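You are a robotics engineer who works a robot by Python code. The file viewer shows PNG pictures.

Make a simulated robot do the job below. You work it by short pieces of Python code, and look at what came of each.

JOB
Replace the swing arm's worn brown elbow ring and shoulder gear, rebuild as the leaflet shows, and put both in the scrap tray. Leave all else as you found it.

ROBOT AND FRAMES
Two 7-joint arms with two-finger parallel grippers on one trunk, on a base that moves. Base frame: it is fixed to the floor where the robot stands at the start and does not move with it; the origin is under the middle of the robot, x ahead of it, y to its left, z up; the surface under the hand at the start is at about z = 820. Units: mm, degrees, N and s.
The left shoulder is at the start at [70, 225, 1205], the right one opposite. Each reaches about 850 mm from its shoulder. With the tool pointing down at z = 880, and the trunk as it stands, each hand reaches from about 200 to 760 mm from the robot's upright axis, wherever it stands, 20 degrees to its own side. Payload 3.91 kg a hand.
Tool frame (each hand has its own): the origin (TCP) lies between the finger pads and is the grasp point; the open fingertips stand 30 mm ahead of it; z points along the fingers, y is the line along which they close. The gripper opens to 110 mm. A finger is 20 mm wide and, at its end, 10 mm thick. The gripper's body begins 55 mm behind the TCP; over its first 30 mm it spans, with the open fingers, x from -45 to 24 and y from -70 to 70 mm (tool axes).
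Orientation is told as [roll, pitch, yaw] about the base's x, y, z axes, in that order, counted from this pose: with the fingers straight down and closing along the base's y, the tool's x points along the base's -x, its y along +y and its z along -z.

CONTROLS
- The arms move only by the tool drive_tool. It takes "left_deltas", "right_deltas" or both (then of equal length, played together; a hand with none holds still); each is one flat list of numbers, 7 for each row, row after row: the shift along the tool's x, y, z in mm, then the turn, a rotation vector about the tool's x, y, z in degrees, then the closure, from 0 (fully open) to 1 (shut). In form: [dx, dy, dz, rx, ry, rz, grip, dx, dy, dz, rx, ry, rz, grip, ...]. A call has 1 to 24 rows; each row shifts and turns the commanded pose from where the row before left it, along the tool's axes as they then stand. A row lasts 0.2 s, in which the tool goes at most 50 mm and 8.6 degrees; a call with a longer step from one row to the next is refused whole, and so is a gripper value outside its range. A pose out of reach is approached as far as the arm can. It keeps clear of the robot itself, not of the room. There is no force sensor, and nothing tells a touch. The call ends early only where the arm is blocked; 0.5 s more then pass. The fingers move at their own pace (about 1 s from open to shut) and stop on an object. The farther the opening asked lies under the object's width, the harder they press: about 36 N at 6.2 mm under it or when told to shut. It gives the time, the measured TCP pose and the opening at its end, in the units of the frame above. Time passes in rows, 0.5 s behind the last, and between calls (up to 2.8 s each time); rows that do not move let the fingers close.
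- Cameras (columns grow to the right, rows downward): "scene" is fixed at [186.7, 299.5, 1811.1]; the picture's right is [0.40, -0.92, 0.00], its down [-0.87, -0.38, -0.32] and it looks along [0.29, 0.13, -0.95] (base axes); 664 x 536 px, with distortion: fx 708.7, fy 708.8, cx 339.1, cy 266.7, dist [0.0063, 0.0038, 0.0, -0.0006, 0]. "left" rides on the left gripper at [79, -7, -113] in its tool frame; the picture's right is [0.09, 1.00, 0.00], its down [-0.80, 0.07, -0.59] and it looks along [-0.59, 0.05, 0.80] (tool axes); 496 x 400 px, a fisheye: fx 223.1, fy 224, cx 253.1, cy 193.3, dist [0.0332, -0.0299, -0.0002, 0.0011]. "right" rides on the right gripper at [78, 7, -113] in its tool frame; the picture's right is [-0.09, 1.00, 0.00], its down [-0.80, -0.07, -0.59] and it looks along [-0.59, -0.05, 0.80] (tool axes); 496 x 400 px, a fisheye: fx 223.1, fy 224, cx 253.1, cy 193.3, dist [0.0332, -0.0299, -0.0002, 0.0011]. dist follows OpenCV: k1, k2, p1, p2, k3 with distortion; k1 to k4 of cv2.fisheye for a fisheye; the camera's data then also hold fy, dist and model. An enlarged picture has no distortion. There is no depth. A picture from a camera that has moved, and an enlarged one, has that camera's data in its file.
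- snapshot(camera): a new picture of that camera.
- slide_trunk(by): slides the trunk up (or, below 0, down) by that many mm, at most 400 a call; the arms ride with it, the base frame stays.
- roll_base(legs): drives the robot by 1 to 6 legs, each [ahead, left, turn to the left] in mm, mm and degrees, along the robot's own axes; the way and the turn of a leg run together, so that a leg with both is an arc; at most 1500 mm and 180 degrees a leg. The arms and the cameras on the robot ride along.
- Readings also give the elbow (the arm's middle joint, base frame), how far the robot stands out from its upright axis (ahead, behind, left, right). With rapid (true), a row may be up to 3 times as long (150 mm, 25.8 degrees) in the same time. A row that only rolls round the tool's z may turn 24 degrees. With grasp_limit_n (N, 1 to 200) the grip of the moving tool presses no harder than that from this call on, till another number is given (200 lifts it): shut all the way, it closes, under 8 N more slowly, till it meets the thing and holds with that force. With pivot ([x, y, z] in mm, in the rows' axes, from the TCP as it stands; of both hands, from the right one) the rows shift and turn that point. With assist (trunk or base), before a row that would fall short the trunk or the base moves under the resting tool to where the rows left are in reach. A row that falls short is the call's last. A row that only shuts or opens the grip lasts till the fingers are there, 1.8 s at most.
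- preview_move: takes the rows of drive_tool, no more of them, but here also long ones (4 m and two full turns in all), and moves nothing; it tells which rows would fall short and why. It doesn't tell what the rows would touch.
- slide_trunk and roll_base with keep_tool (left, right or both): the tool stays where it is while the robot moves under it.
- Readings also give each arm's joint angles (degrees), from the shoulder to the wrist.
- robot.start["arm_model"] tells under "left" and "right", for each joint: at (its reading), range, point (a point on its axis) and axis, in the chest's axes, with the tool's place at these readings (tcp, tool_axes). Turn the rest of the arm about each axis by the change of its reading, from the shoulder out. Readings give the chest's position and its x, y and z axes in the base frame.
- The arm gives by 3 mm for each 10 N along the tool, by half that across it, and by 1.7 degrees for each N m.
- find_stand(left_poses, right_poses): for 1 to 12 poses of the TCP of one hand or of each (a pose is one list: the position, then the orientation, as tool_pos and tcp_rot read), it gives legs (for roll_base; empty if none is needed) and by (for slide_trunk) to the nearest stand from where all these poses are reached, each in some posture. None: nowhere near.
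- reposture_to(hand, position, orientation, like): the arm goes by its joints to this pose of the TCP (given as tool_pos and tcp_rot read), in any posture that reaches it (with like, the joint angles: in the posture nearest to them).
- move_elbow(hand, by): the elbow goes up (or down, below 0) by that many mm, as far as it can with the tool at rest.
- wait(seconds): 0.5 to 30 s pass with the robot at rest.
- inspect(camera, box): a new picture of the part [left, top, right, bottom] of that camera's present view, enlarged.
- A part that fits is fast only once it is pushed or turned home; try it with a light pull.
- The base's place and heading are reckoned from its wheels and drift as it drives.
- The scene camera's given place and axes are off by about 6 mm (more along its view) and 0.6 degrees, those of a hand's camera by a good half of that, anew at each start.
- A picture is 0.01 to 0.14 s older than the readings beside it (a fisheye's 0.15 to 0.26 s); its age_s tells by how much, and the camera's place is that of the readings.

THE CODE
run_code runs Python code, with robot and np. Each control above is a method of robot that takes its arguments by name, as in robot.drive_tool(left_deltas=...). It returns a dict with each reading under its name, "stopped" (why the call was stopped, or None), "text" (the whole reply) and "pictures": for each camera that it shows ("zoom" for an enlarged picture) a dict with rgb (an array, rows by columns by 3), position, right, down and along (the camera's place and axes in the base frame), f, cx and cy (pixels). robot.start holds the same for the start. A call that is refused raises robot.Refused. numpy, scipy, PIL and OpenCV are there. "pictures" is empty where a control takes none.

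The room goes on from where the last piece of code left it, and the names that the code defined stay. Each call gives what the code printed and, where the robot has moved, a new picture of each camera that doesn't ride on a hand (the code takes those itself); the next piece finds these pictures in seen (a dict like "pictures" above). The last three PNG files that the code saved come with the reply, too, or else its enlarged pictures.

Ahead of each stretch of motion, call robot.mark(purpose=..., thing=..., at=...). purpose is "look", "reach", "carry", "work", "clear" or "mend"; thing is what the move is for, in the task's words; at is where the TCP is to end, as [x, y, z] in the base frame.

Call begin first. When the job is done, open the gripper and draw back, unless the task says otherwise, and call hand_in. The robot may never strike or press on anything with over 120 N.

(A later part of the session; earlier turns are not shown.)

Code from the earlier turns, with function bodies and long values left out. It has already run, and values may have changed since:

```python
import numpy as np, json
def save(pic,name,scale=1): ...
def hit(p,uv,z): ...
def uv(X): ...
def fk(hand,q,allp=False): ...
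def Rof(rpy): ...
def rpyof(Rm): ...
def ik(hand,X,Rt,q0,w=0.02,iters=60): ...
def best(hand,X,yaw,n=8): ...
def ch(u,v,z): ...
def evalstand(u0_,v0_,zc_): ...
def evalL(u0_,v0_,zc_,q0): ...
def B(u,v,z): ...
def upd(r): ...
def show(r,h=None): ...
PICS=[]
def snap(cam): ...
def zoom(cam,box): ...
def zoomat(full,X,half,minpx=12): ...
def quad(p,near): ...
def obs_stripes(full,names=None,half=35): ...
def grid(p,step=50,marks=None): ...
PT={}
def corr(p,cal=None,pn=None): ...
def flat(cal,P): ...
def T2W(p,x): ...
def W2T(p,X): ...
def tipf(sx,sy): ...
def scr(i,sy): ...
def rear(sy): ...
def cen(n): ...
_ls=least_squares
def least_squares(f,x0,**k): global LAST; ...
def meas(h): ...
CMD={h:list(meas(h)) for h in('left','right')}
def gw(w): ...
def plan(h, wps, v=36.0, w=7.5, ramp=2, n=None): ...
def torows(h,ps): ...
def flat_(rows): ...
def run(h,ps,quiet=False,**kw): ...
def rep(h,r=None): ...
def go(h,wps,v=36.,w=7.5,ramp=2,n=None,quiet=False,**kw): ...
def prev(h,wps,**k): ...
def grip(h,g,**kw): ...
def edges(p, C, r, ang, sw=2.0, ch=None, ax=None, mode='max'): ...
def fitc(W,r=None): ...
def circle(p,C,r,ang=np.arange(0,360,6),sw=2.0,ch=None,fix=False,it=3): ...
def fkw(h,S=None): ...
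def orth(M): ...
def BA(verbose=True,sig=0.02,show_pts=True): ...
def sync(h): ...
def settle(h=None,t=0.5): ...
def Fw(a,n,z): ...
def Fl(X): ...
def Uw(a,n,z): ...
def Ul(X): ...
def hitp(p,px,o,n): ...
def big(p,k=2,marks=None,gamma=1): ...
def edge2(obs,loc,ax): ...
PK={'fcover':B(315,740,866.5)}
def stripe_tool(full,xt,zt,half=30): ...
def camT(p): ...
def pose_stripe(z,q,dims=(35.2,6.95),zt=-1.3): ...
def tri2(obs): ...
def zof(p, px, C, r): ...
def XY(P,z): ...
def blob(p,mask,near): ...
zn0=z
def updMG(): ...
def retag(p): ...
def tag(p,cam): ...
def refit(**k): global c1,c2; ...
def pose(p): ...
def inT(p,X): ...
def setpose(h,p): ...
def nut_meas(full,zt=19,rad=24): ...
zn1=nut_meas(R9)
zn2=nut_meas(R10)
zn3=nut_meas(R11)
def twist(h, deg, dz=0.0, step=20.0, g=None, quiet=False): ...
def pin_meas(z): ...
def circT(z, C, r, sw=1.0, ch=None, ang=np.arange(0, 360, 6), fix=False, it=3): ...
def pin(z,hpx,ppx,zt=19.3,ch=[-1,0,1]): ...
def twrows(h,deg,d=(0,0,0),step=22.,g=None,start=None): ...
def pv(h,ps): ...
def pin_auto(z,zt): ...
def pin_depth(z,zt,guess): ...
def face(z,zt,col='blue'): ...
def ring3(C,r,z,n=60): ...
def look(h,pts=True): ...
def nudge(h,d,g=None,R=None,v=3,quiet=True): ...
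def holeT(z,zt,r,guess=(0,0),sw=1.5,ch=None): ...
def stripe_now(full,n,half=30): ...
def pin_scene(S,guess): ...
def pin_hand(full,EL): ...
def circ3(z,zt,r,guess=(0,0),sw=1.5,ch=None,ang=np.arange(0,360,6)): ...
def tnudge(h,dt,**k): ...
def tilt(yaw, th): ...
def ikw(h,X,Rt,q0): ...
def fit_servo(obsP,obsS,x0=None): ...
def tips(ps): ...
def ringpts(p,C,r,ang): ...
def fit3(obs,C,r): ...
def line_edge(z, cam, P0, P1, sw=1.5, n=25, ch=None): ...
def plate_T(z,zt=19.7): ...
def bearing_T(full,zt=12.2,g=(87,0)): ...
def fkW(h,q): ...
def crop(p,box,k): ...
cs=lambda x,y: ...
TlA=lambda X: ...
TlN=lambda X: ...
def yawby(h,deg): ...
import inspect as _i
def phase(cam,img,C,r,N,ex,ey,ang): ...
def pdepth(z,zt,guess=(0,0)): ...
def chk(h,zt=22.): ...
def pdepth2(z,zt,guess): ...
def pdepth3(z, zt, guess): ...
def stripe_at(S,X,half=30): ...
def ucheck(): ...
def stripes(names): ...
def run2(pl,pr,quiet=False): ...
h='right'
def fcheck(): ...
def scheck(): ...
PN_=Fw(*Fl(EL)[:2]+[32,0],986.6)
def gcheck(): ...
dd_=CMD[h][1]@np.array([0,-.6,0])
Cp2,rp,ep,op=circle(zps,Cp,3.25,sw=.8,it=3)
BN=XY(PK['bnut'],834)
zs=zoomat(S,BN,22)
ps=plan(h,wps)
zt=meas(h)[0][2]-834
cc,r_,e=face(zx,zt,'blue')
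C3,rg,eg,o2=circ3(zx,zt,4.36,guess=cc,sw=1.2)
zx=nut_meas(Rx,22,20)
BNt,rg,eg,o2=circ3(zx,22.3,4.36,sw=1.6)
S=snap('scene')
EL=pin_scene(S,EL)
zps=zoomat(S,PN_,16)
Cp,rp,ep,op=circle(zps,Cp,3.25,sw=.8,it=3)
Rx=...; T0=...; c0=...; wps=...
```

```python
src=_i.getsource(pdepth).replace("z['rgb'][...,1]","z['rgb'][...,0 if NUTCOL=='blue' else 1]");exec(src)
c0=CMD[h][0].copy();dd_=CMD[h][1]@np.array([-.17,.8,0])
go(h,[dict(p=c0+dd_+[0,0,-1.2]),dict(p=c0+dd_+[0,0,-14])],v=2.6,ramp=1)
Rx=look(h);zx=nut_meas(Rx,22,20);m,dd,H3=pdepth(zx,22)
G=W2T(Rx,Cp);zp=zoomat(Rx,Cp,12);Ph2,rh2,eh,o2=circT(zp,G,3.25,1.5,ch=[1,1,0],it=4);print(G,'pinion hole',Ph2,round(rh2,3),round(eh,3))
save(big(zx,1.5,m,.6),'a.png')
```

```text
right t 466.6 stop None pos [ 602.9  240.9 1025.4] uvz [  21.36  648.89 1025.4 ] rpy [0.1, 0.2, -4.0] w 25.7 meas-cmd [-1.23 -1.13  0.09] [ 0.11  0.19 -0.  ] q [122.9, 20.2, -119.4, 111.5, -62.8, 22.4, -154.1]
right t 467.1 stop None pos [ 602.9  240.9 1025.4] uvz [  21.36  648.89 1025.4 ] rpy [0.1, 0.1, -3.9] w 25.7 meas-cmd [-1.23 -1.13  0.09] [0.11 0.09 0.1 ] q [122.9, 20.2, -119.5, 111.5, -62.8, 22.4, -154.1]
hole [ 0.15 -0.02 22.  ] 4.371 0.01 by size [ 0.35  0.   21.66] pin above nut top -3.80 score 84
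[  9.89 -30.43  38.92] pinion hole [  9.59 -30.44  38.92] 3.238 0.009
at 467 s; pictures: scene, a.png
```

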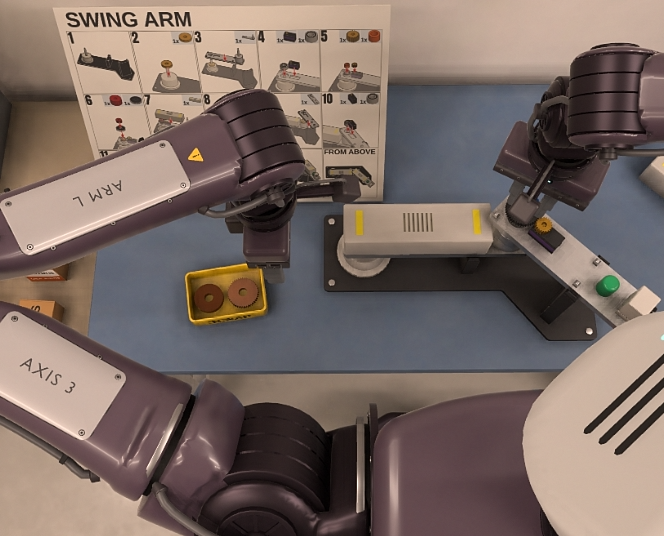

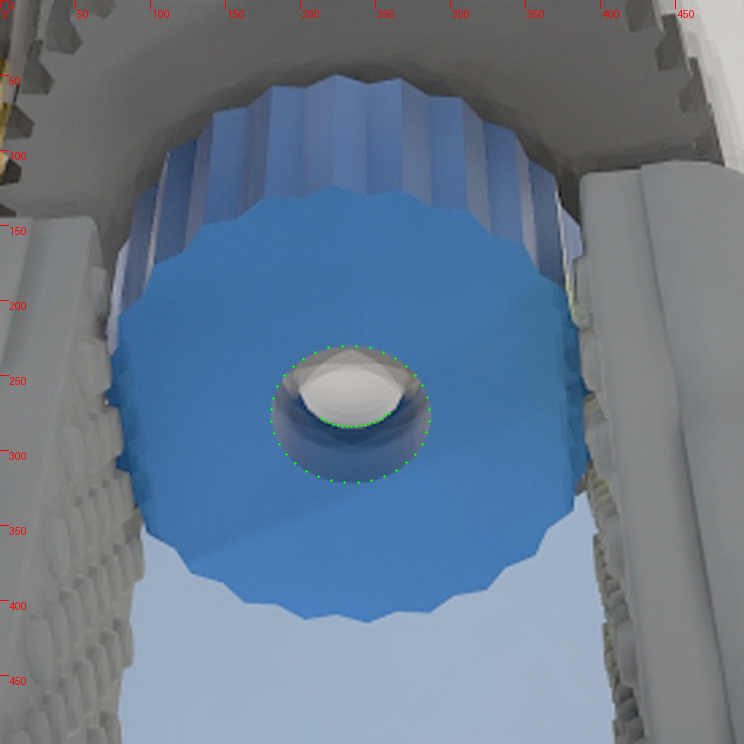

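```python
robot.mark(purpose='work',thing='blue nut',at=list(map(float,XY(EL,1021.5))))
ps=twrows(h,-306,d=(0,0,-1.1));ps=[(p_+np.array([0,0,-1.2*min(1,(i+1)/2)]),R_,g_) for i,(p_,R_,g_) in enumerate(ps)]
run(h,ps)
Rx,zx,m,dd,H3=chk(h)
save(big(zx,1.5,m,.7),'a.png');save(big(Rx,2),'b.png')
```

```text
right t 470.5 stop None pos [ 603.4  240.5 1024.5] uvz [  21.93  649.19 1024.5 ] rpy [-0.1, -0.1, 50.1] w 25.2 meas-cmd [-0.73 -1.53  1.49] [ 0.01 -0.14  0.1 ] q [115.1, 22.9, -110.9, 110.2, -72.1, 17.5, 148.9]
hole [-0.15 -0.02 22.  ] 4.359 0.011 by size [-0.16 -0.02 22.02] pin above nut top -2.75 score 112
at 470 s; pictures: scene, a.png, b.png
```

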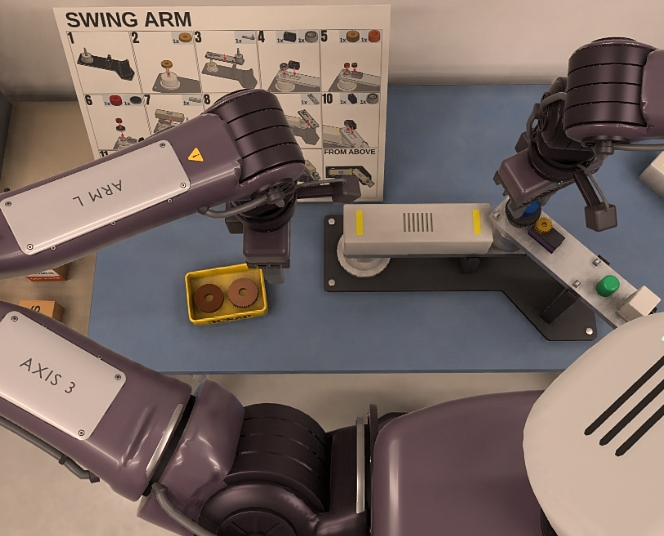

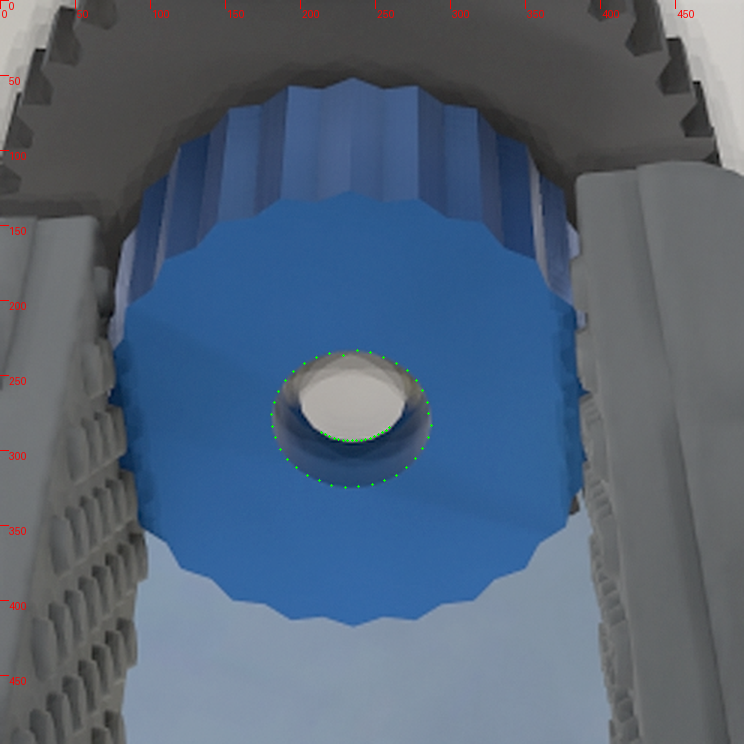

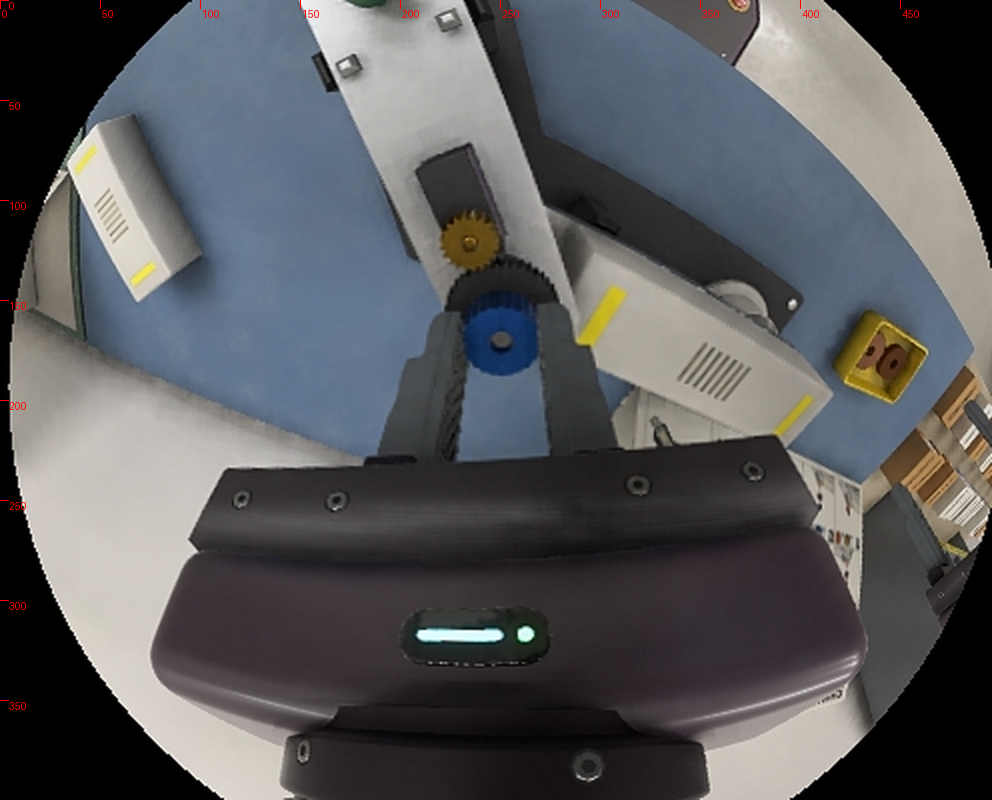

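```python
dz=.9
for k in range(3):
    grip(h,gw(35),quiet=True)
    run(h,twrows(h,306,d=(0,0,dz)))
    Rx,zx,m,dd,H3=chk(h)
    if np.hypot(*H3[:2])>2.8 or H3[2]<20.3: print('off centre');break
    grip(h,1.0,quiet=True)
    r=run(h,twrows(h,-306,d=(0,0,-1.05)))
    Rx,zx,m,dd,H3=chk(h)
    dz=float(np.clip(23-H3[2],-1,1.5))
    if r['stopped']: break
save(big(zx,1.5,m,.7),'a.png');save(big(Rx,2),'b.png');print(dz)
```

```text
right t 474.8 stop None pos [ 603.2  240.9 1023.1] uvz [  21.48  649.17 1023.1 ] rpy [0.0, 0.1, -3.8] w 35.1 meas-cmd [-0.93 -1.13 -0.81] [0.01 0.1  0.2 ] q [134.1, 12.8, -132.9, 113.6, -45.5, 27.9, -147.6]
hole [-0.76 -0.53 22.  ] 4.403 0.009 by size [ 0.02 -0.43 20.7 ] pin above nut top -2.70 score 113
right t 478.9 stop None pos [ 603.4  241.  1022.2] uvz [  21.47  649.39 1022.2 ] rpy [-0.1, -0.1, 50.0] w 26.1 meas-cmd [-0.73 -1.03 -0.66] [ 0.01 -0.14 -0.  ] q [115.5, 22.7, -112.0, 110.4, -70.9, 17.6, 149.4]
hole [-0.38 -0.08 22.  ] 4.395 0.012 by size [ 0.24 -0.01 20.95] pin above nut top -1.65 score 122
right t 483.1 stop None pos [ 602.3  242.5 1023.7] uvz [  19.66  648.99 1023.7 ] rpy [0.2, -0.4, -3.7] w 35.2 meas-cmd [-1.83  0.47 -0.66] [ 0.17 -0.41  0.3 ] q [133.4, 13.5, -131.6, 113.7, -47.2, 27.1, -148.0]
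hole [-0.31 -0.24 22.  ] 4.348 0.015 by size [-0.53 -0.27 22.36] pin above nut top -1.65 score 131
right t 487.3 stop None pos [ 603.5  240.8 1022.6] uvz [  21.7  649.4 1022.6] rpy [0.1, 0.1, 49.9] w 26.9 meas-cmd [-0.63 -1.23 -0.71] [-0.01  0.14 -0.1 ] q [114.8, 23.0, -111.3, 110.2, -71.6, 17.4, 148.9]
hole [-0.26 -0.01 22.  ] 4.355 0.016 by size [-0.35 -0.02 22.15] pin above nut top -0.55 score 132
right t 491.8 stop None pos [ 603.8  241.4 1024.1] uvz [  21.27  649.92 1024.1 ] rpy [-0.1, 0.0, -3.7] w 34.6 meas-cmd [-0.33 -0.63 -0.06] [-0.1   0.01  0.3 ] q [134.5, 12.6, -133.1, 113.6, -45.2, 28.2, -147.6]
hole [ 0.18 -0.24 22.  ] 4.295 0.015 by size [-1.   -0.38 23.99] pin above nut top -0.65 score 131
right t 495.9 stop None pos [ 602.8  241.2 1022.8] uvz [  21.05  648.92 1022.8 ] rpy [-0.1, 0.0, 50.1] w 26.5 meas-cmd [-1.33 -0.83 -0.31] [-0.06 -0.08  0.1 ] q [116.4, 22.5, -112.4, 110.5, -70.5, 18.3, 149.5]
hole [ 1.17  0.13 22.  ] 4.28 0.028 by size [-0.27 -0.04 24.47] pin above nut top 0.35 score 126
-1.0
at 496 s; pictures: scene, a.png, b.png
```

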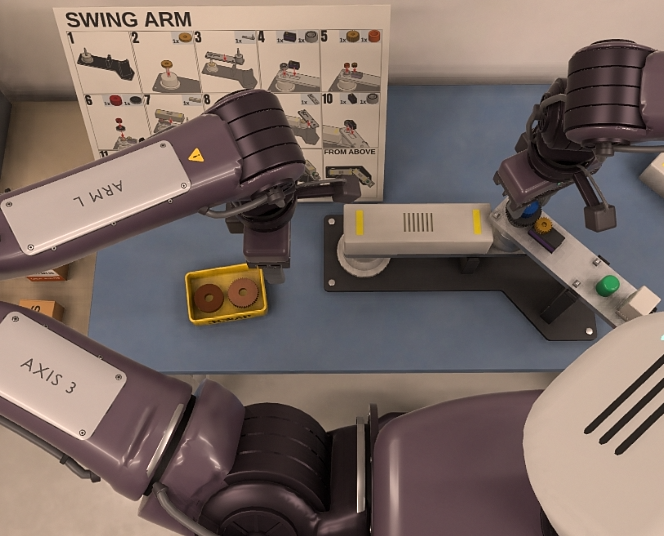

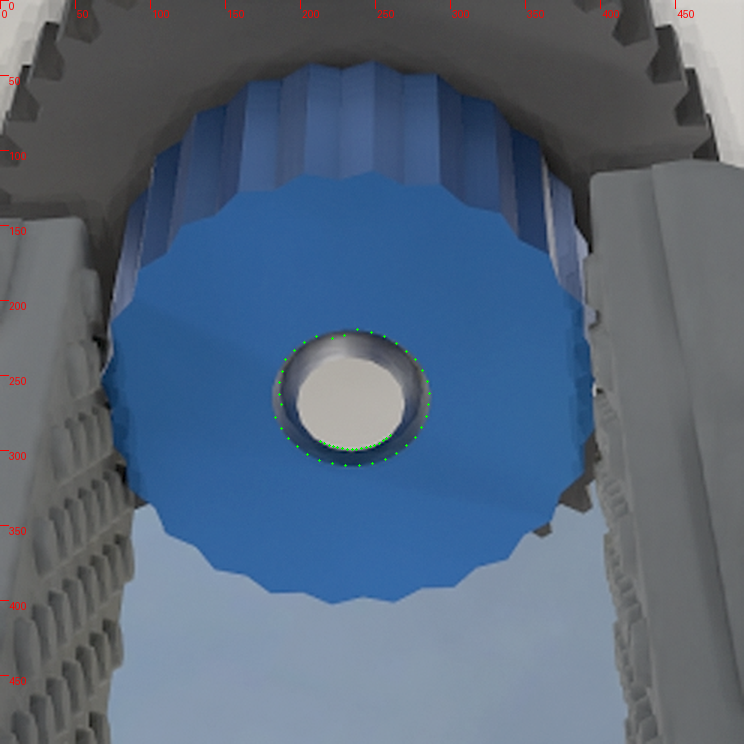

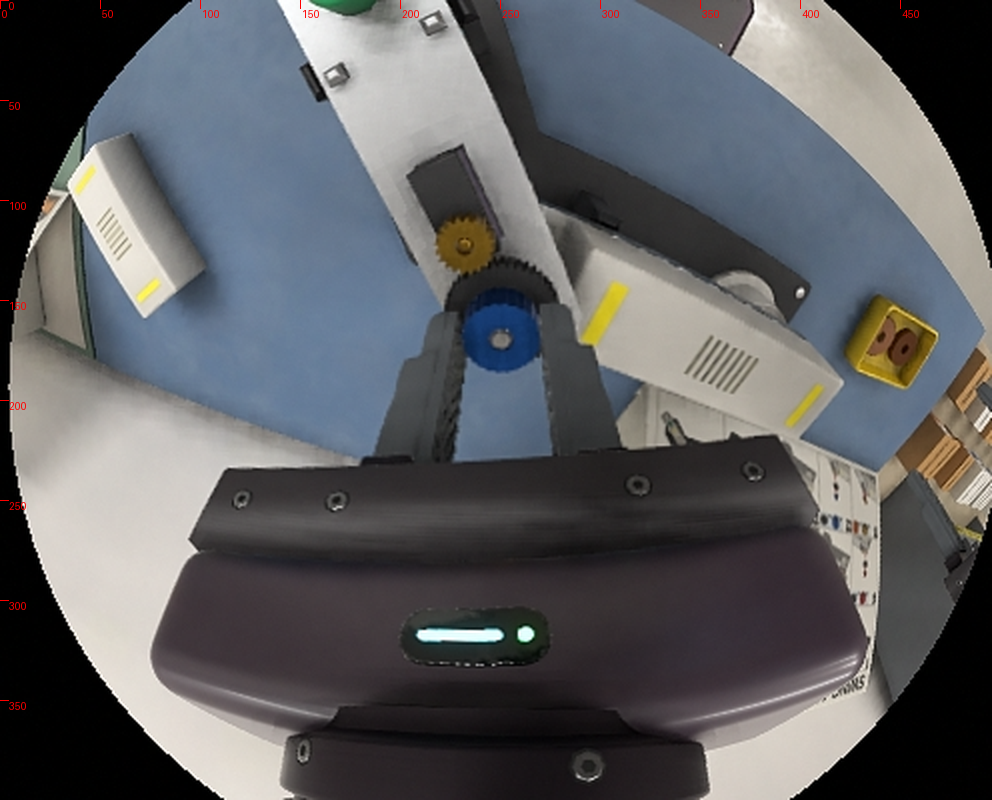

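```python
grip(h,gw(35),quiet=True)
run(h,twrows(h,316,d=(0,0,-.8)))
Rx,zx,m,dd,H3=chk(h)
grip(h,1.0,quiet=True)
Rx,zx0,m0,dd,H3=chk(h)
p1=twrows(h,-265,d=(0,0,-.9))
r=run(h,p1+twrows(h,-60,d=(0,0,-.1),step=12,start=p1[-1][:2]))
Rx=look(h);zx=nut_meas(Rx,22,20);m,dd,H3=pdepth(zx,23)
zq=nut_meas(Rx,23,17);m2=pdepth3(zq,23.3,0);pin_depth(zx,23.3,0)
save({'rgb':np.hstack([big(zx0,1.5,m0,.7)['rgb'],big(zx,1.5,m,.7)['rgb']])},'a.png');save(big(Rx,2),'b.png')
```

```text
right t 500.5 stop None pos [ 601.8  241.4 1022.7] uvz [  20.46  648.09 1022.7 ] rpy [0.1, -0.2, 6.2] w 34.8 meas-cmd [-2.33 -0.63  0.39] [ 0.12 -0.19  0.2 ] q [134.3, 12.5, -133.2, 113.7, -45.1, 27.8, -157.3]
hole [ 0.59 -0.84 22.  ] 4.311 0.018 by size [-0.29 -0.95 23.5 ] pin above nut top 0.45 score 130
hole [ 0.1   0.08 22.  ] 4.321 0.019 by size [-0.61 -0.   23.21] pin above nut top 0.45 score 124
right t 505.7 stop None pos [ 602.5  240.7 1020.9] uvz [  21.39  648.45 1020.9 ] rpy [0.0, 0.2, 42.1] w 25.3 meas-cmd [-1.63 -1.33 -0.41] [-0.13  0.15  1.1 ] q [113.6, 23.3, -109.8, 110.0, -73.0, 16.7, 156.4]
right t 506.2 stop None pos [ 602.5  240.7 1020.8] uvz [  21.39  648.45 1020.8 ] rpy [0.0, 0.2, 42.1] w 25.0 meas-cmd [-1.63 -1.33 -0.51] [-0.13  0.15  1.1 ] q [113.5, 23.3, -109.8, 110.0, -73.0, 16.7, 156.5]
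hole [ 0.34 -0.05 23.  ] 4.251 0.078 by size [-1.66 -0.29 26.42] pin above nut top 0.95 score 128
rim [ 0.44 -0.09] 13.78 hole [ 0.24 -0.12 23.3 ] 4.364 0.09 pin [-0.39 -0.19 23.3 ] 3.029 0.017 stand-out 1.07 (hole) 1.42 (rim)
hole [ 0.37 -0.1  23.3 ] 4.42 pin above nut top 1.30 score 129
at 506 s; pictures: scene, a.png, b.png
```

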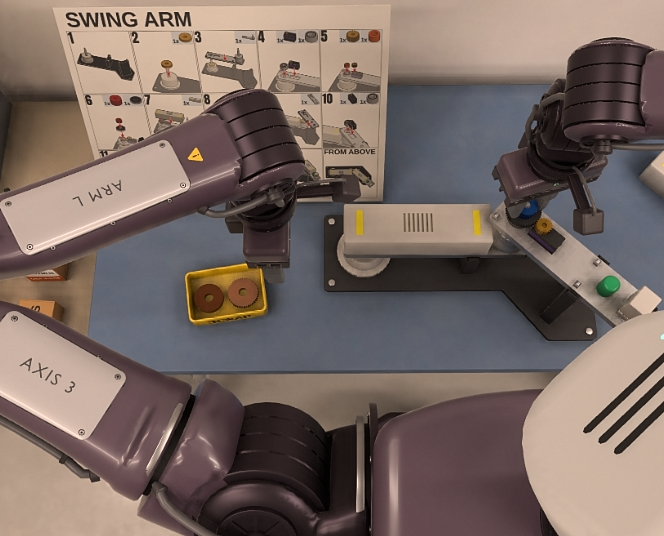

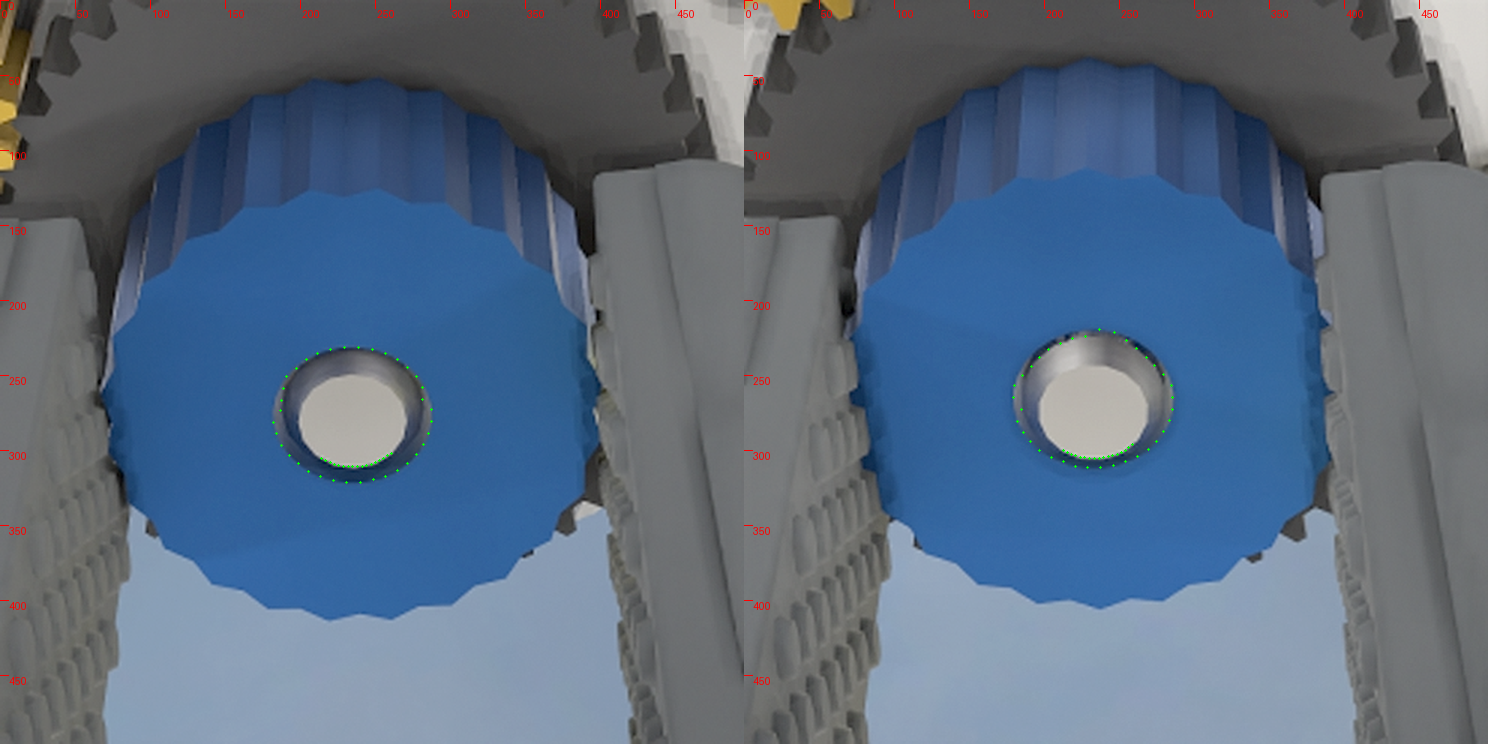

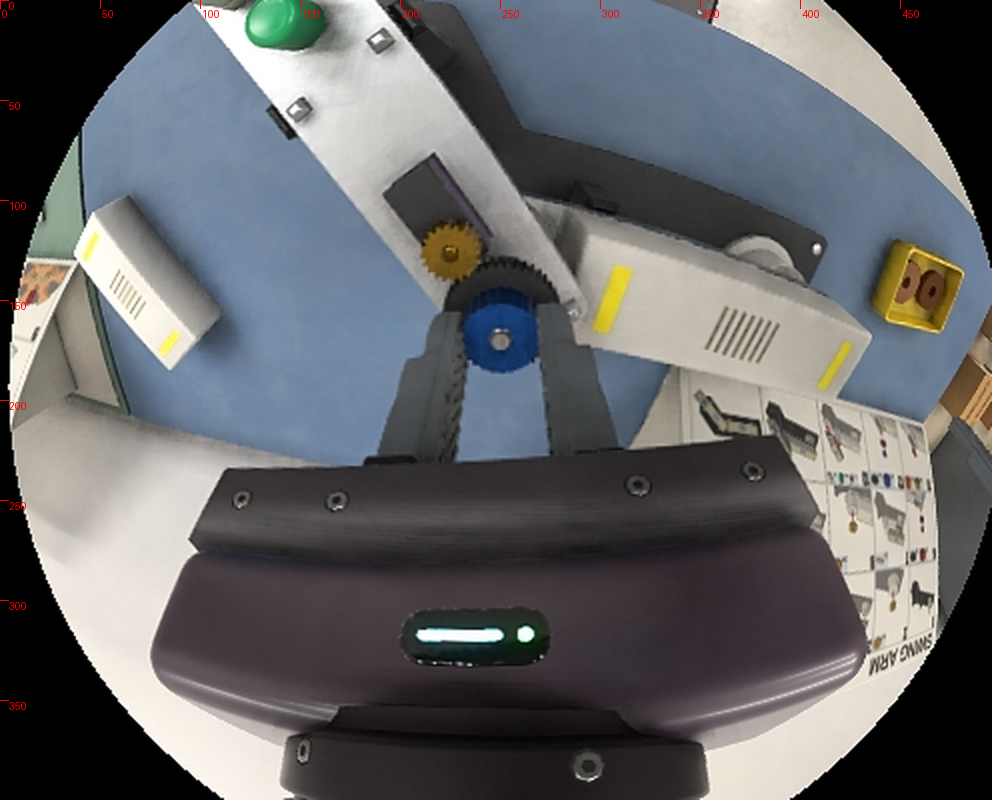

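```python
print(type(PICS),len(PICS))
for n_ in['R6','R7','R8','R9','R10','R11']:
    p_=globals()[n_];print(n_,p_['t'],p_['tp'],p_['tr'])
cands=[(k,v) for k,v in globals().items() if isinstance(v,dict) and 'rgb' in v and v.get('cam')=='right' and v['rgb'].shape[0]==496 and v.get('t',999)<100]
print([(k,v['t']) for k,v in cands])
try: print([(i,p['t'],p['rgb'].shape) for i,p in enumerate(PICS) if p['cam']=='right' and p['t']<70])
except Exception as e: print(e)
import glob; print(len(glob.glob('*_zoom.png')),sorted(glob.glob('*_zoom.png'),key=lambda s:int(s.split('_')[0]))[:80])
```

```text
<class 'list'> 615
R6 18.8 [804.15   7.78 867.67] [   0.09    0.27 -110.84]
R7 20.9 [803.14   8.66 864.99] [   0.06    0.14 -110.79]
R8 25.7 [ 604.6   238.28 1016.9 ] [  -0.29   -0.11 -110.56]
R9 28.0 [ 601.52  239.17 1015.89] [   0.1     0.05 -110.57]
R10 30.3 [ 602.21  240.82 1017.83] [   0.09   -0.13 -110.52]
R11 31.6 [ 602.13  240.24 1016.05] [  -0.09    0.17 -110.47]
[('zn0', 25.7), ('cT', 25.7), ('zn1', 28.0), ('zn2', 30.3), ('zn3', 31.6), ('zn4', 34.7), ('zn5', 36.2), ('zn6', 47.4), ('zn7', 85.3), ('zn8', 90.5), ('zn9', 91.8), ('zw3', 91.8), ('zg1', 97.7), ('zg2', 99.9)]
[(1, 3.6, (400, 496, 3)), (7, 3.6, (496, 496, 3)), (8, 3.6, (496, 496, 3)), (9, 3.6, (496, 496, 3)), (10, 3.6, (496, 496, 3)), (19, 3.6, (496, 496, 3)), (20, 3.6, (496, 496, 3)), (21, 3.6, (496, 496, 3)), (22, 3.6, (496, 496, 3)), (23, 3.6, (496, 496, 3)), (32, 3.6, (496, 496, 3)), (33, 3.6, (496, 496, 3)), (41, 3.6, (496, 496, 3)), (42, 3.6, (496, 496, 3)), (43, 3.6, (496, 496, 3)), (44, 3.6, (496, 496, 3)), (45, 3.6, (496, 496, 3)), (46, 3.6, (496, 496, 3)), (53, 8.5, (400, 496, 3)), (55, 8.5, (496, 496, 3)), (56, 8.5, (496, 496, 3)), (57, 8.5, (496, 496, 3)), (58, 8.5, (496, 496, 3)), (59, 8.5, (496, 496, 3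)), (62, 8.5, (400, 496, 3)), (63, 8.5, (496, 496, 3)), (64, 8.5, (496, 496, 3)), (65, 8.5, (496, 496, 3)), (67, 9.0, (400, 496, 3)), (69, 9.0, (496, 496, 3)), (71, 9.0, (496, 496, 3)), (72, 9.0, (496, 496, 3)), (73, 9.0, (496, 496, 3)), (74, 9.0, (496, 496, 3)), (78, 9.0, (496, 496, 3)), (89, 12.2, (400, 496, 3)), (90, 12.2, (496, 496, 3)), (91, 12.2, (496, 496, 3)), (92, 14.2, (400, 496, 3)), (101, 18.8, (400, 496, 3)), (102, 18.8, (496, 496, 3)), (103, 20.9, (400, 496, 3)), (104, 20.9, (496, 496, 3)), (110, 25.7, (400, 496, 3)), (111, 25.7, (496, 496, 3)), (112, 25.7, (496, 496, 3)), (113, 25.7, (496, 496, 3)), (114, 25.7, (496, 496, 3)), (115, 25.7, (496, 496, 3)), (116, 25.7, (496, 496, 3)), (117, 25.7, (496, 496, 3)), (121, 28.0, (400, 496, 3)), (122, 28.0, (496, 496, 3)), (123, 30.3, (400, 496, 3)), (124, 30.3, (496, 496, 3)), (131, 31.6, (400, 496, 3)), (132, 31.6, (496, 496, 3)), (133, 34.7, (400, 496, 3)), (134, 34.7, (496, 496, 3)), (135, 36.2, (400, 496, 3)), (136, 36.2, (496, 496, 3)), (137, 47.4, (400, 496, 3)), (138, 47.4, (496, 496, 3)), (141, 47.4, (496, 496, 3)), (144, 56.7, (400, 496, 3)), (145, 56.7, (496, 496, 3)), (146, 66.9, (400, 496, 3)), (147, 66.9, (496, 496, 3))]
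0 []
at 506 s; pictures: none, as the robot has not moved
```

```python
def standout(z,zt):
    c=camT(z);cc,r,e=face(z,zt,'blue')
    zt2=c['position'][2]+(zt-c['position'][2])*13.7/r;cc,r,e=face(z,zt2,'blue')
    P,rp,ep,o2=circT(z,[cc[0]-.8,cc[1],zt2],2.98,.6,ang=np.r_[100:261:4],ch=[-1,0,0],it=4)
    P,rp,ep,o2=circT(z,P,3.02,.3,ang=np.r_[100:261:4],ch=[-1,0,0],it=2,fix=True)
    o=c['position'];d=(zt2-o[2])*(1-(cc[0]-o[0])/(P[0]-o[0]))
    print(z['t'],'depth %.1f'%zt2,cc.round(2),round(r,2),P.round(2),round(ep,3),'stand-out %.2f'%d);return o2
for z_,zt_ in((zn0,19),(zn1,18),(zn2,19),(zn3,18),(zq,23.3),(zx,23.3),(zx0,23.3)):
    try: standout(z_,zt_)
    except Exception as e: print(e)
save({'rgb':np.hstack([big(zn0,2,None,.7)['rgb'],big(zx,2,None,.7)['rgb']])},'a.png')
```

```text
25.7 depth 20.9 [ 0.11 -2.46] 13.69 [-0.77 -2.63 20.92] 0.019 stand-out 1.46
28.0 depth 18.5 [ 0.15 -0.08] 13.7 [-0.75 -0.18 18.47] 0.014 stand-out 1.46
30.3 depth 18.2 [ 0.39 -0.09] 13.7 [-0.46 -0.21 18.15] 0.016 stand-out 1.38
31.6 depth 18.4 [ 0.25 -0.08] 13.69 [-0.63 -0.19 18.36] 0.015 stand-out 1.44
506.2 depth 22.5 [ 0.86 -0.05] 13.68 [ 0.06 -0.13 22.55] 0.016 stand-out 1.36
506.2 depth 22.5 [ 0.88 -0.01] 13.68 [ 0.08 -0.13 22.52] 0.012 stand-out 1.36
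501.3 depth 23.8 [-0.91 -0.04] 13.7 [-1.26 -0.1  23.8 ] 0.019 stand-out 0.59
at 506 s; pictures: a.png
```

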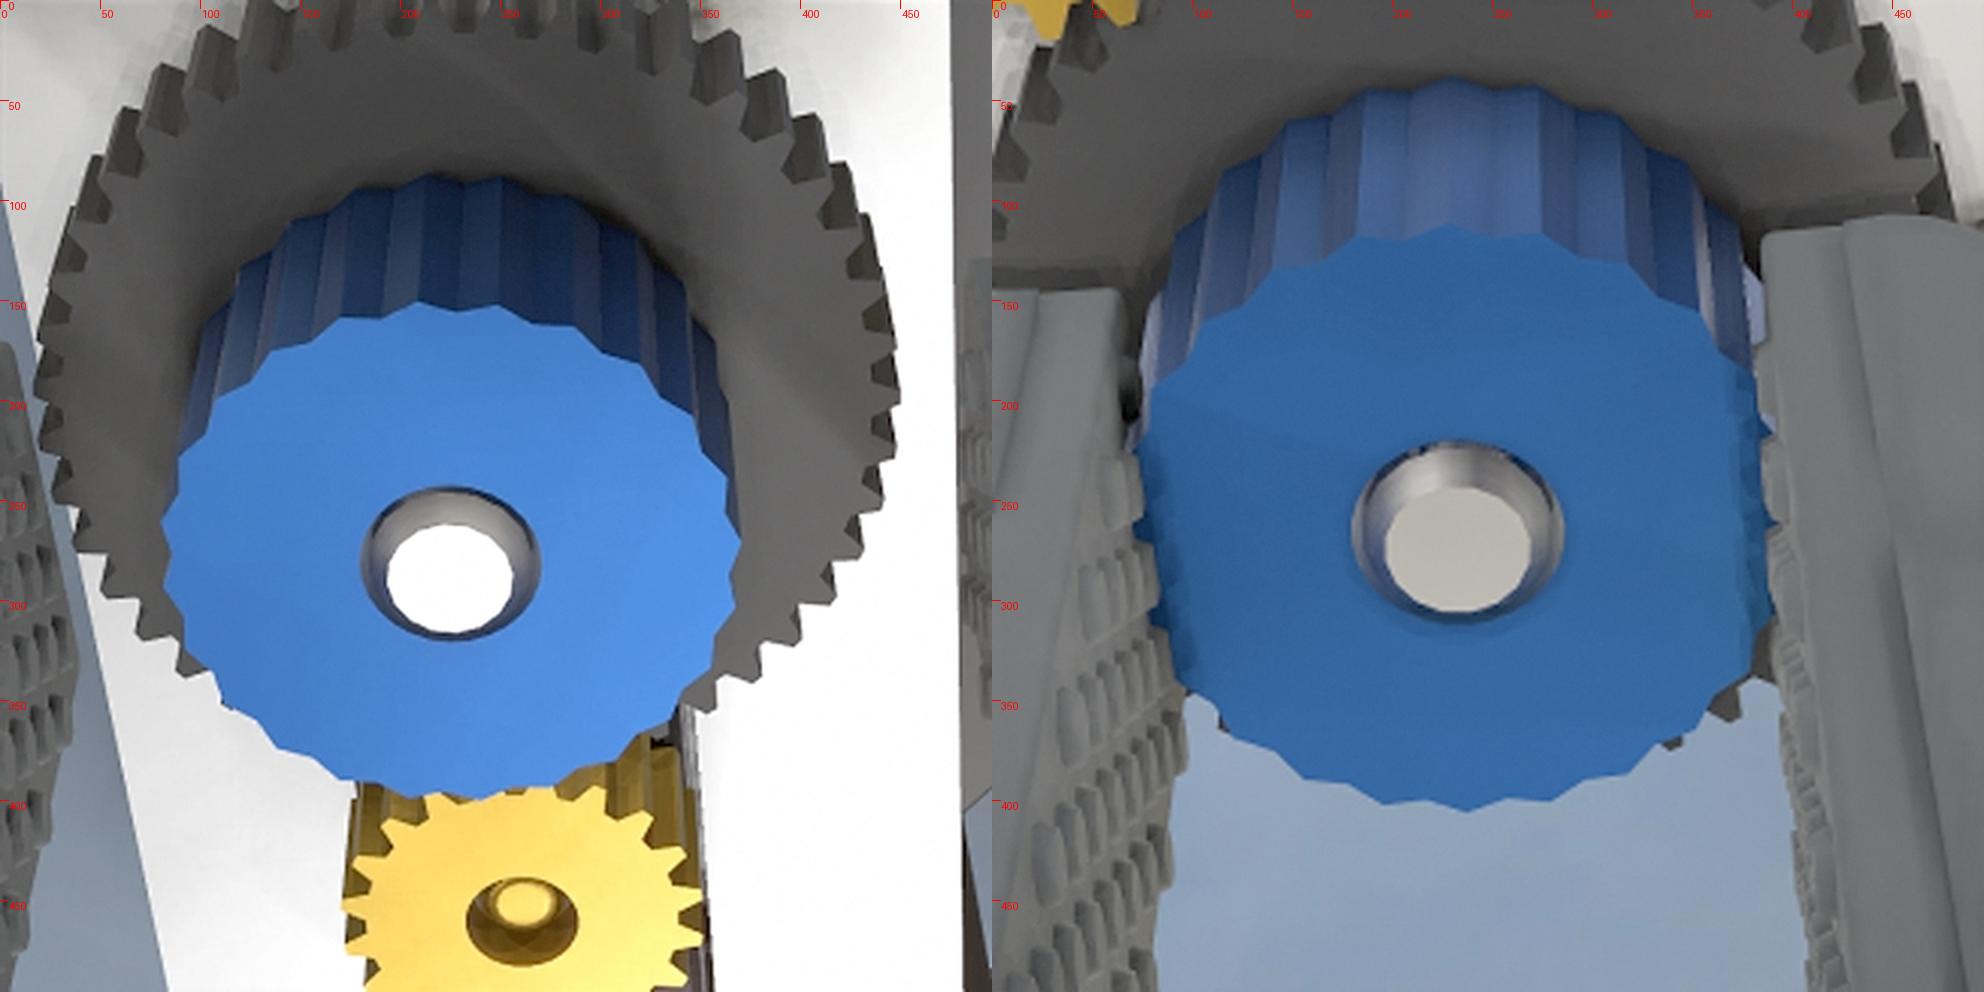

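```python
robot.mark(purpose='clear',thing='blue nut',at=list(map(float,XY(EL,1050))))
grip(h,gw(38))
FCp=XY(PK['fcover_meas'][0],868);yc=-110.8-180
robot.mark(purpose='reach',thing='forearm cover',at=list(map(float,FCp)))
c0=CMD[h][0].copy();T0=XY(FCp,910)
wps=[dict(p=XY(c0,1052),r=12,v=20),dict(p=XY(T0,1040),yaw=yc-4,r=90,g=gw(74)),dict(p=T0,yaw=yc,v=30)]
ps=plan(h,wps);print([tuple(np.round(Fl(p[0])).astype(int).tolist()) for p in ps])
prev(h,wps+[dict(p=XY(T0,865))]);go(h,wps)
Rx=look(h);zt=meas(h)[0][2]-870
z,q=stripe_tool(Rx,57,zt);print(zt,pose_stripe(z,q,dims=(35.28,0),zt=zt))
print(Fl(cen('y3')),Fl(cen('y4')),[np.linalg.norm(PT['y4++']-PT['y4+-']),np.linalg.norm(PT['y3++']-PT['y3+-'])])
save(big(Rx,2),'a.png')
S=snap('scene');save(big(zoomat(S,Fw(0,0,965),90),1.6),'b.png')
```

```text
right t 506.9 stop None pos [ 602.7  241.5 1020.4] uvz [  20.73  648.95 1020.4 ] rpy [-0.2, -0.3, 41.3] w 38.0 meas-cmd [-1.43 -0.53 -0.91] [ 0.05 -0.36  0.3 ] q [113.6, 23.4, -109.7, 110.3, -73.1, 16.2, 157.6]
[(-46, 1, 1026), (-46, 1, 1041), (-38, 16, 1051), (-21, 46, 1050), (-4, 77, 1049), (13, 107, 1047), (29, 138, 1046), (46, 168, 1045), (63, 199, 1043), (80, 229, 1037), (94, 254, 1021), (101, 267, 997), (102, 270, 968), (102, 270, 939), (102, 270, 917), (102, 270, 910)]
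17 rows: every row is in reach
right t 511.2 stop None pos [803.9   9.  908.5] uvz [314.44 739.9  908.5 ] rpy [0.0, -0.4, 69.3] w 73.9 meas-cmd [ 0.1  0.8 -1.5] [ 0.37 -0.14  0.1 ] q [104.9, 51.8, -127.0, 86.4, -64.9, 10.6, 77.8]
right t 511.7 stop None pos [803.9   9.  908.4] uvz [314.44 739.9  908.4 ] rpy [0.1, -0.4, 69.3] w 73.9 meas-cmd [ 0.1  0.8 -1.6] [ 0.41 -0.05  0.1 ] q [104.8, 51.8, -127.0, 86.4, -64.9, 10.6, 77.8]
38.39999999999998 (array([58.5 , -0.47, 38.41]), np.float64(-0.1525384089116582))
[ -57.82    0.12 1006.2 ] [  56.87    0.27 1006.24] [np.float64(35.28398695763831), np.float64(35.256090075158426)]
at 512 s; pictures: scene, a.png, b.png
```

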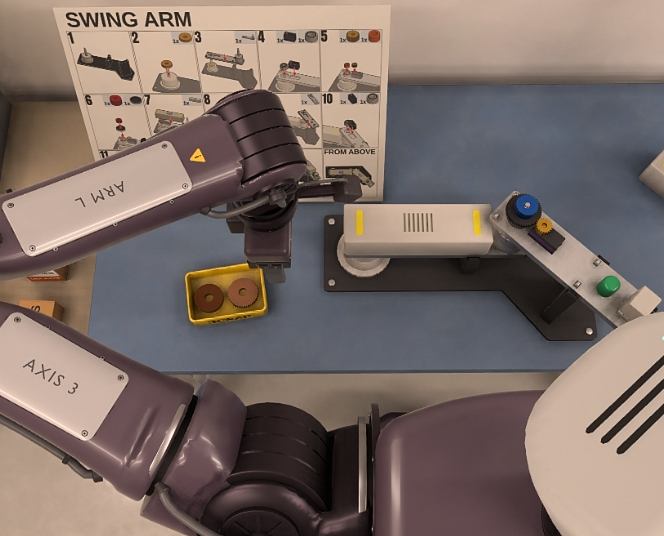

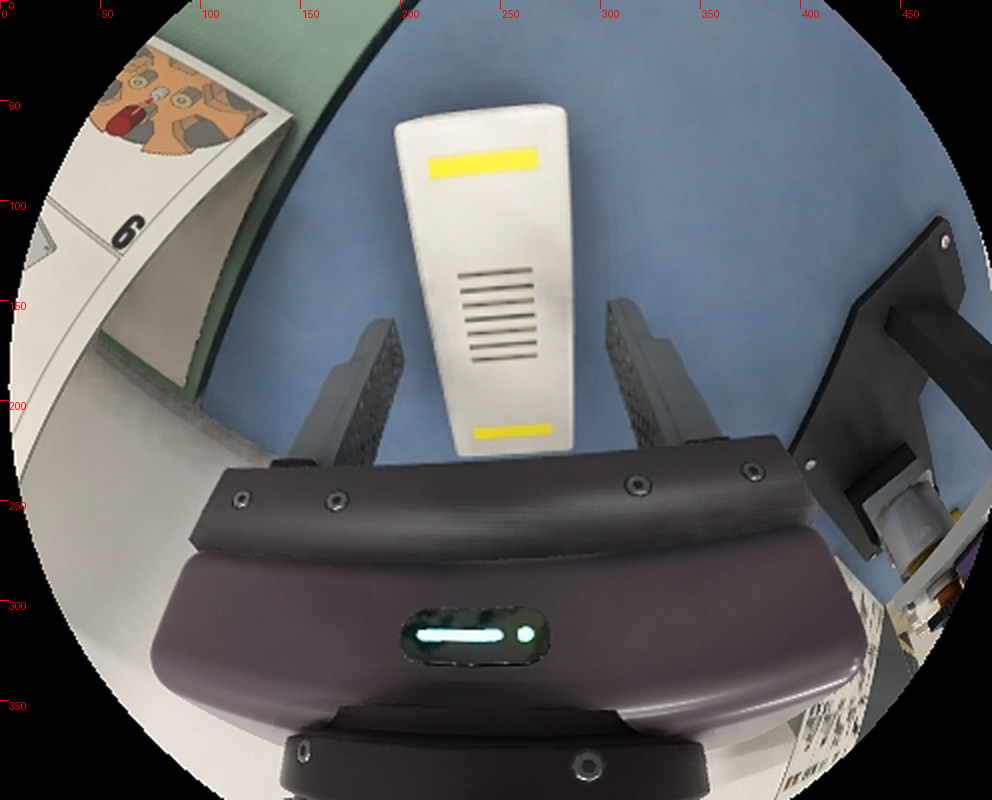

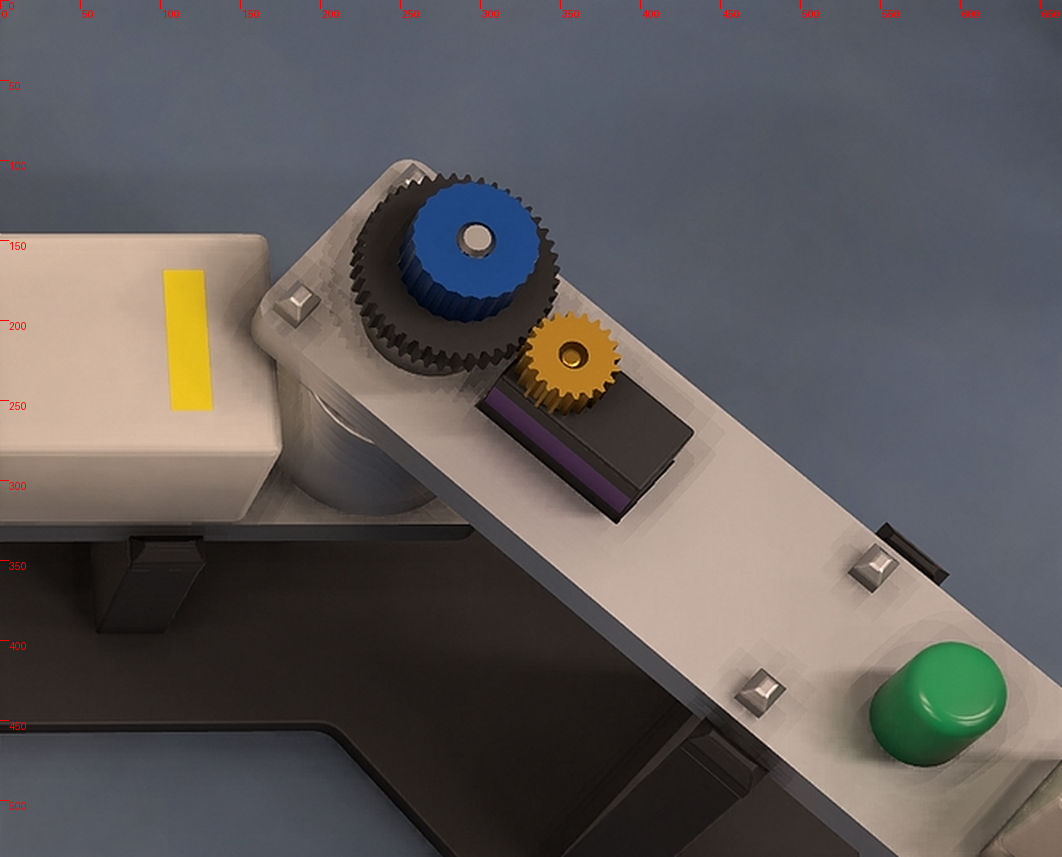

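```python
zz=zoomat(S,Fw(0,0,965),90)
pg_=[hit(corr(zz),np.array(p)/1.6,963) for p in[(301,301),(876,566),(764,689)]]
Z=[zoomat(S,p,10,minpx=12) for p in pg_];print([Fl(p).round(1) for p in pg_])
save({'rgb':np.hstack([grid(z_)['rgb'] for z_ in Z])},'a.png')
EL=pin_scene(S,EL)
```

```text
[array([-66.4, -22.1, 963. ]), array([ 66.1,  19. , 963. ]), array([ 66.3, -20.9, 963. ])]
pin [ 601.59  240.41 1000.65] [ -43.91   -1.03 1000.65] 2.96 0.014
at 512 s; pictures: a.png
```

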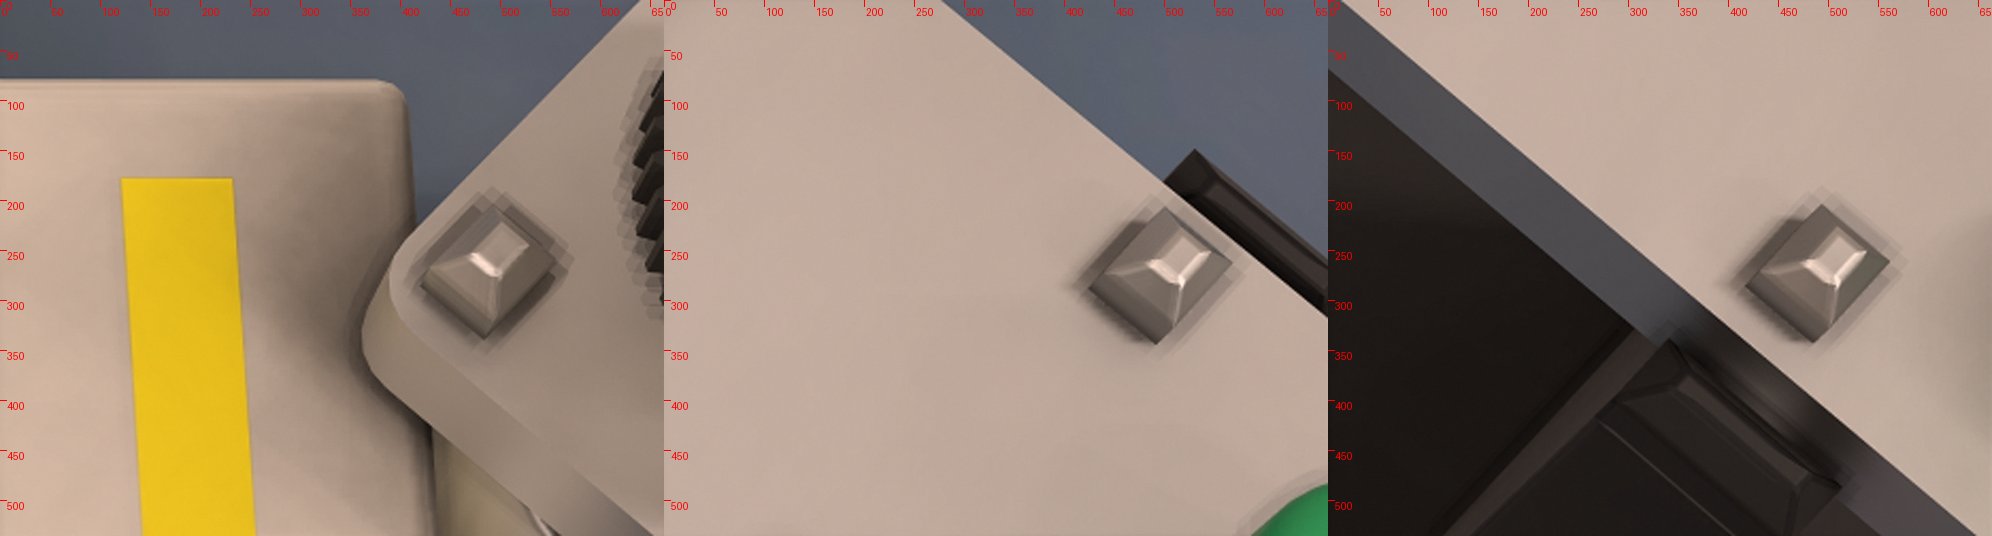

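```python
zP=956.3
cs=[Fl(hit(corr(z_),p,zP)) for z_,p in zip(Z,[[[421,287],[484,338]],[[424,288],[492,344]],[[417,287],[485,342]]])]
for c_ in cs: print(c_.round(2).tolist(),c_.mean(0).round(2))
ed={}
for s in(-1,1):
    Wl=np.r_[Fl(line_edge(zz,corr(zz),Fw(-40 if s<0 else -10,s*28-.8,zP),Fw(60,s*28-.3,zP),2.0,n=40))]
    k=_ls(lambda k:Wl[:,1]-k[0]-k[1]*Wl[:,0],[s*28,0],loss='cauchy',f_scale=.1).x;ed[s]=k;print(s,k[0],np.degrees(k[1]))
n0=(ed[1][0]+ed[-1][0])/2;sl=(ed[1][1]+ed[-1][1])/2;a0=(cs[0].mean(0)[0]+(cs[1].mean(0)[0]+cs[2].mean(0)[0])/2)/2
print(a0,n0,np.degrees(sl),ed[1][0]-ed[-1][0],'pin',Fl(EL),n0+sl*Fl(EL)[0])
print('originally: cover centre',(Fl(cen('y3'))+Fl(cen('y4')))/2,'pin',Fl(XY(PT['ELtop'],999.48)),Fl(PT['EL2']))
```

```text
[[-70.42, -25.29, 956.3], [-63.67, -25.09, 956.3]] [-67.04 -25.19 956.3 ]
[[62.8, 16.64, 956.3], [69.74, 16.71, 956.3]] [ 66.27  16.67 956.3 ]
[[63.21, -24.2, 956.3], [70.03, -23.99, 956.3]] [ 66.62 -24.09 956.3 ]
-1 -28.28531981099027 0.4990484195474499
1 27.670153887827485 0.51182163285955
-0.2989383898546123 -0.3075829615813923 0.5054350262034999 55.955473698817755 pin [ -43.91   -1.03 1000.65] -0.6949445140033592
originally: cover centre [  -0.47    0.19 1006.22] pin [-44.33   0.12 999.48] [ -44.69    0.6  1000.65]
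at 512 s; pictures: none, as the robot has not moved
```

```python
c0=CMD[h][0].copy();d=CMD[h][1]@np.array([1.0,-.47,0])+[0,0,-39.4]
go(h,[dict(p=c0+d*[1,1,.4]),dict(p=c0+d)],v=12,ramp=1.5)
grip(h,1.0)
Rx=snap(h);z,q=stripe_tool(Rx,57,-1.5);st,an=pose_stripe(z,q,dims=(35.28,0));print(st,an)
```

```text
right t 513.0 stop None pos [805.2   6.6 868.5] uvz [317.16 740.13 868.5 ] rpy [0.1, -0.4, 69.3] w 73.9 meas-cmd [ 1.32 -0.5  -2.1 ] [ 0.41 -0.05  0.1 ] q [96.5, 51.2, -123.0, 82.6, -62.3, 7.6, 75.9]
right t 514.4 stop None pos [805.1   6.6 868.9] uvz [317.12 740.04 868.9 ] rpy [0.1, -0.3, 69.4] w 55.4 meas-cmd [ 1.22 -0.5  -1.7 ] [ 0.32 -0.01  0.2 ] q [96.6, 51.1, -123.0, 82.5, -62.4, 7.8, 75.8]
[57.43  0.01 -0.73] 0.002917881766376456
at 514 s; pictures: scene, 1153_zoom.png
```

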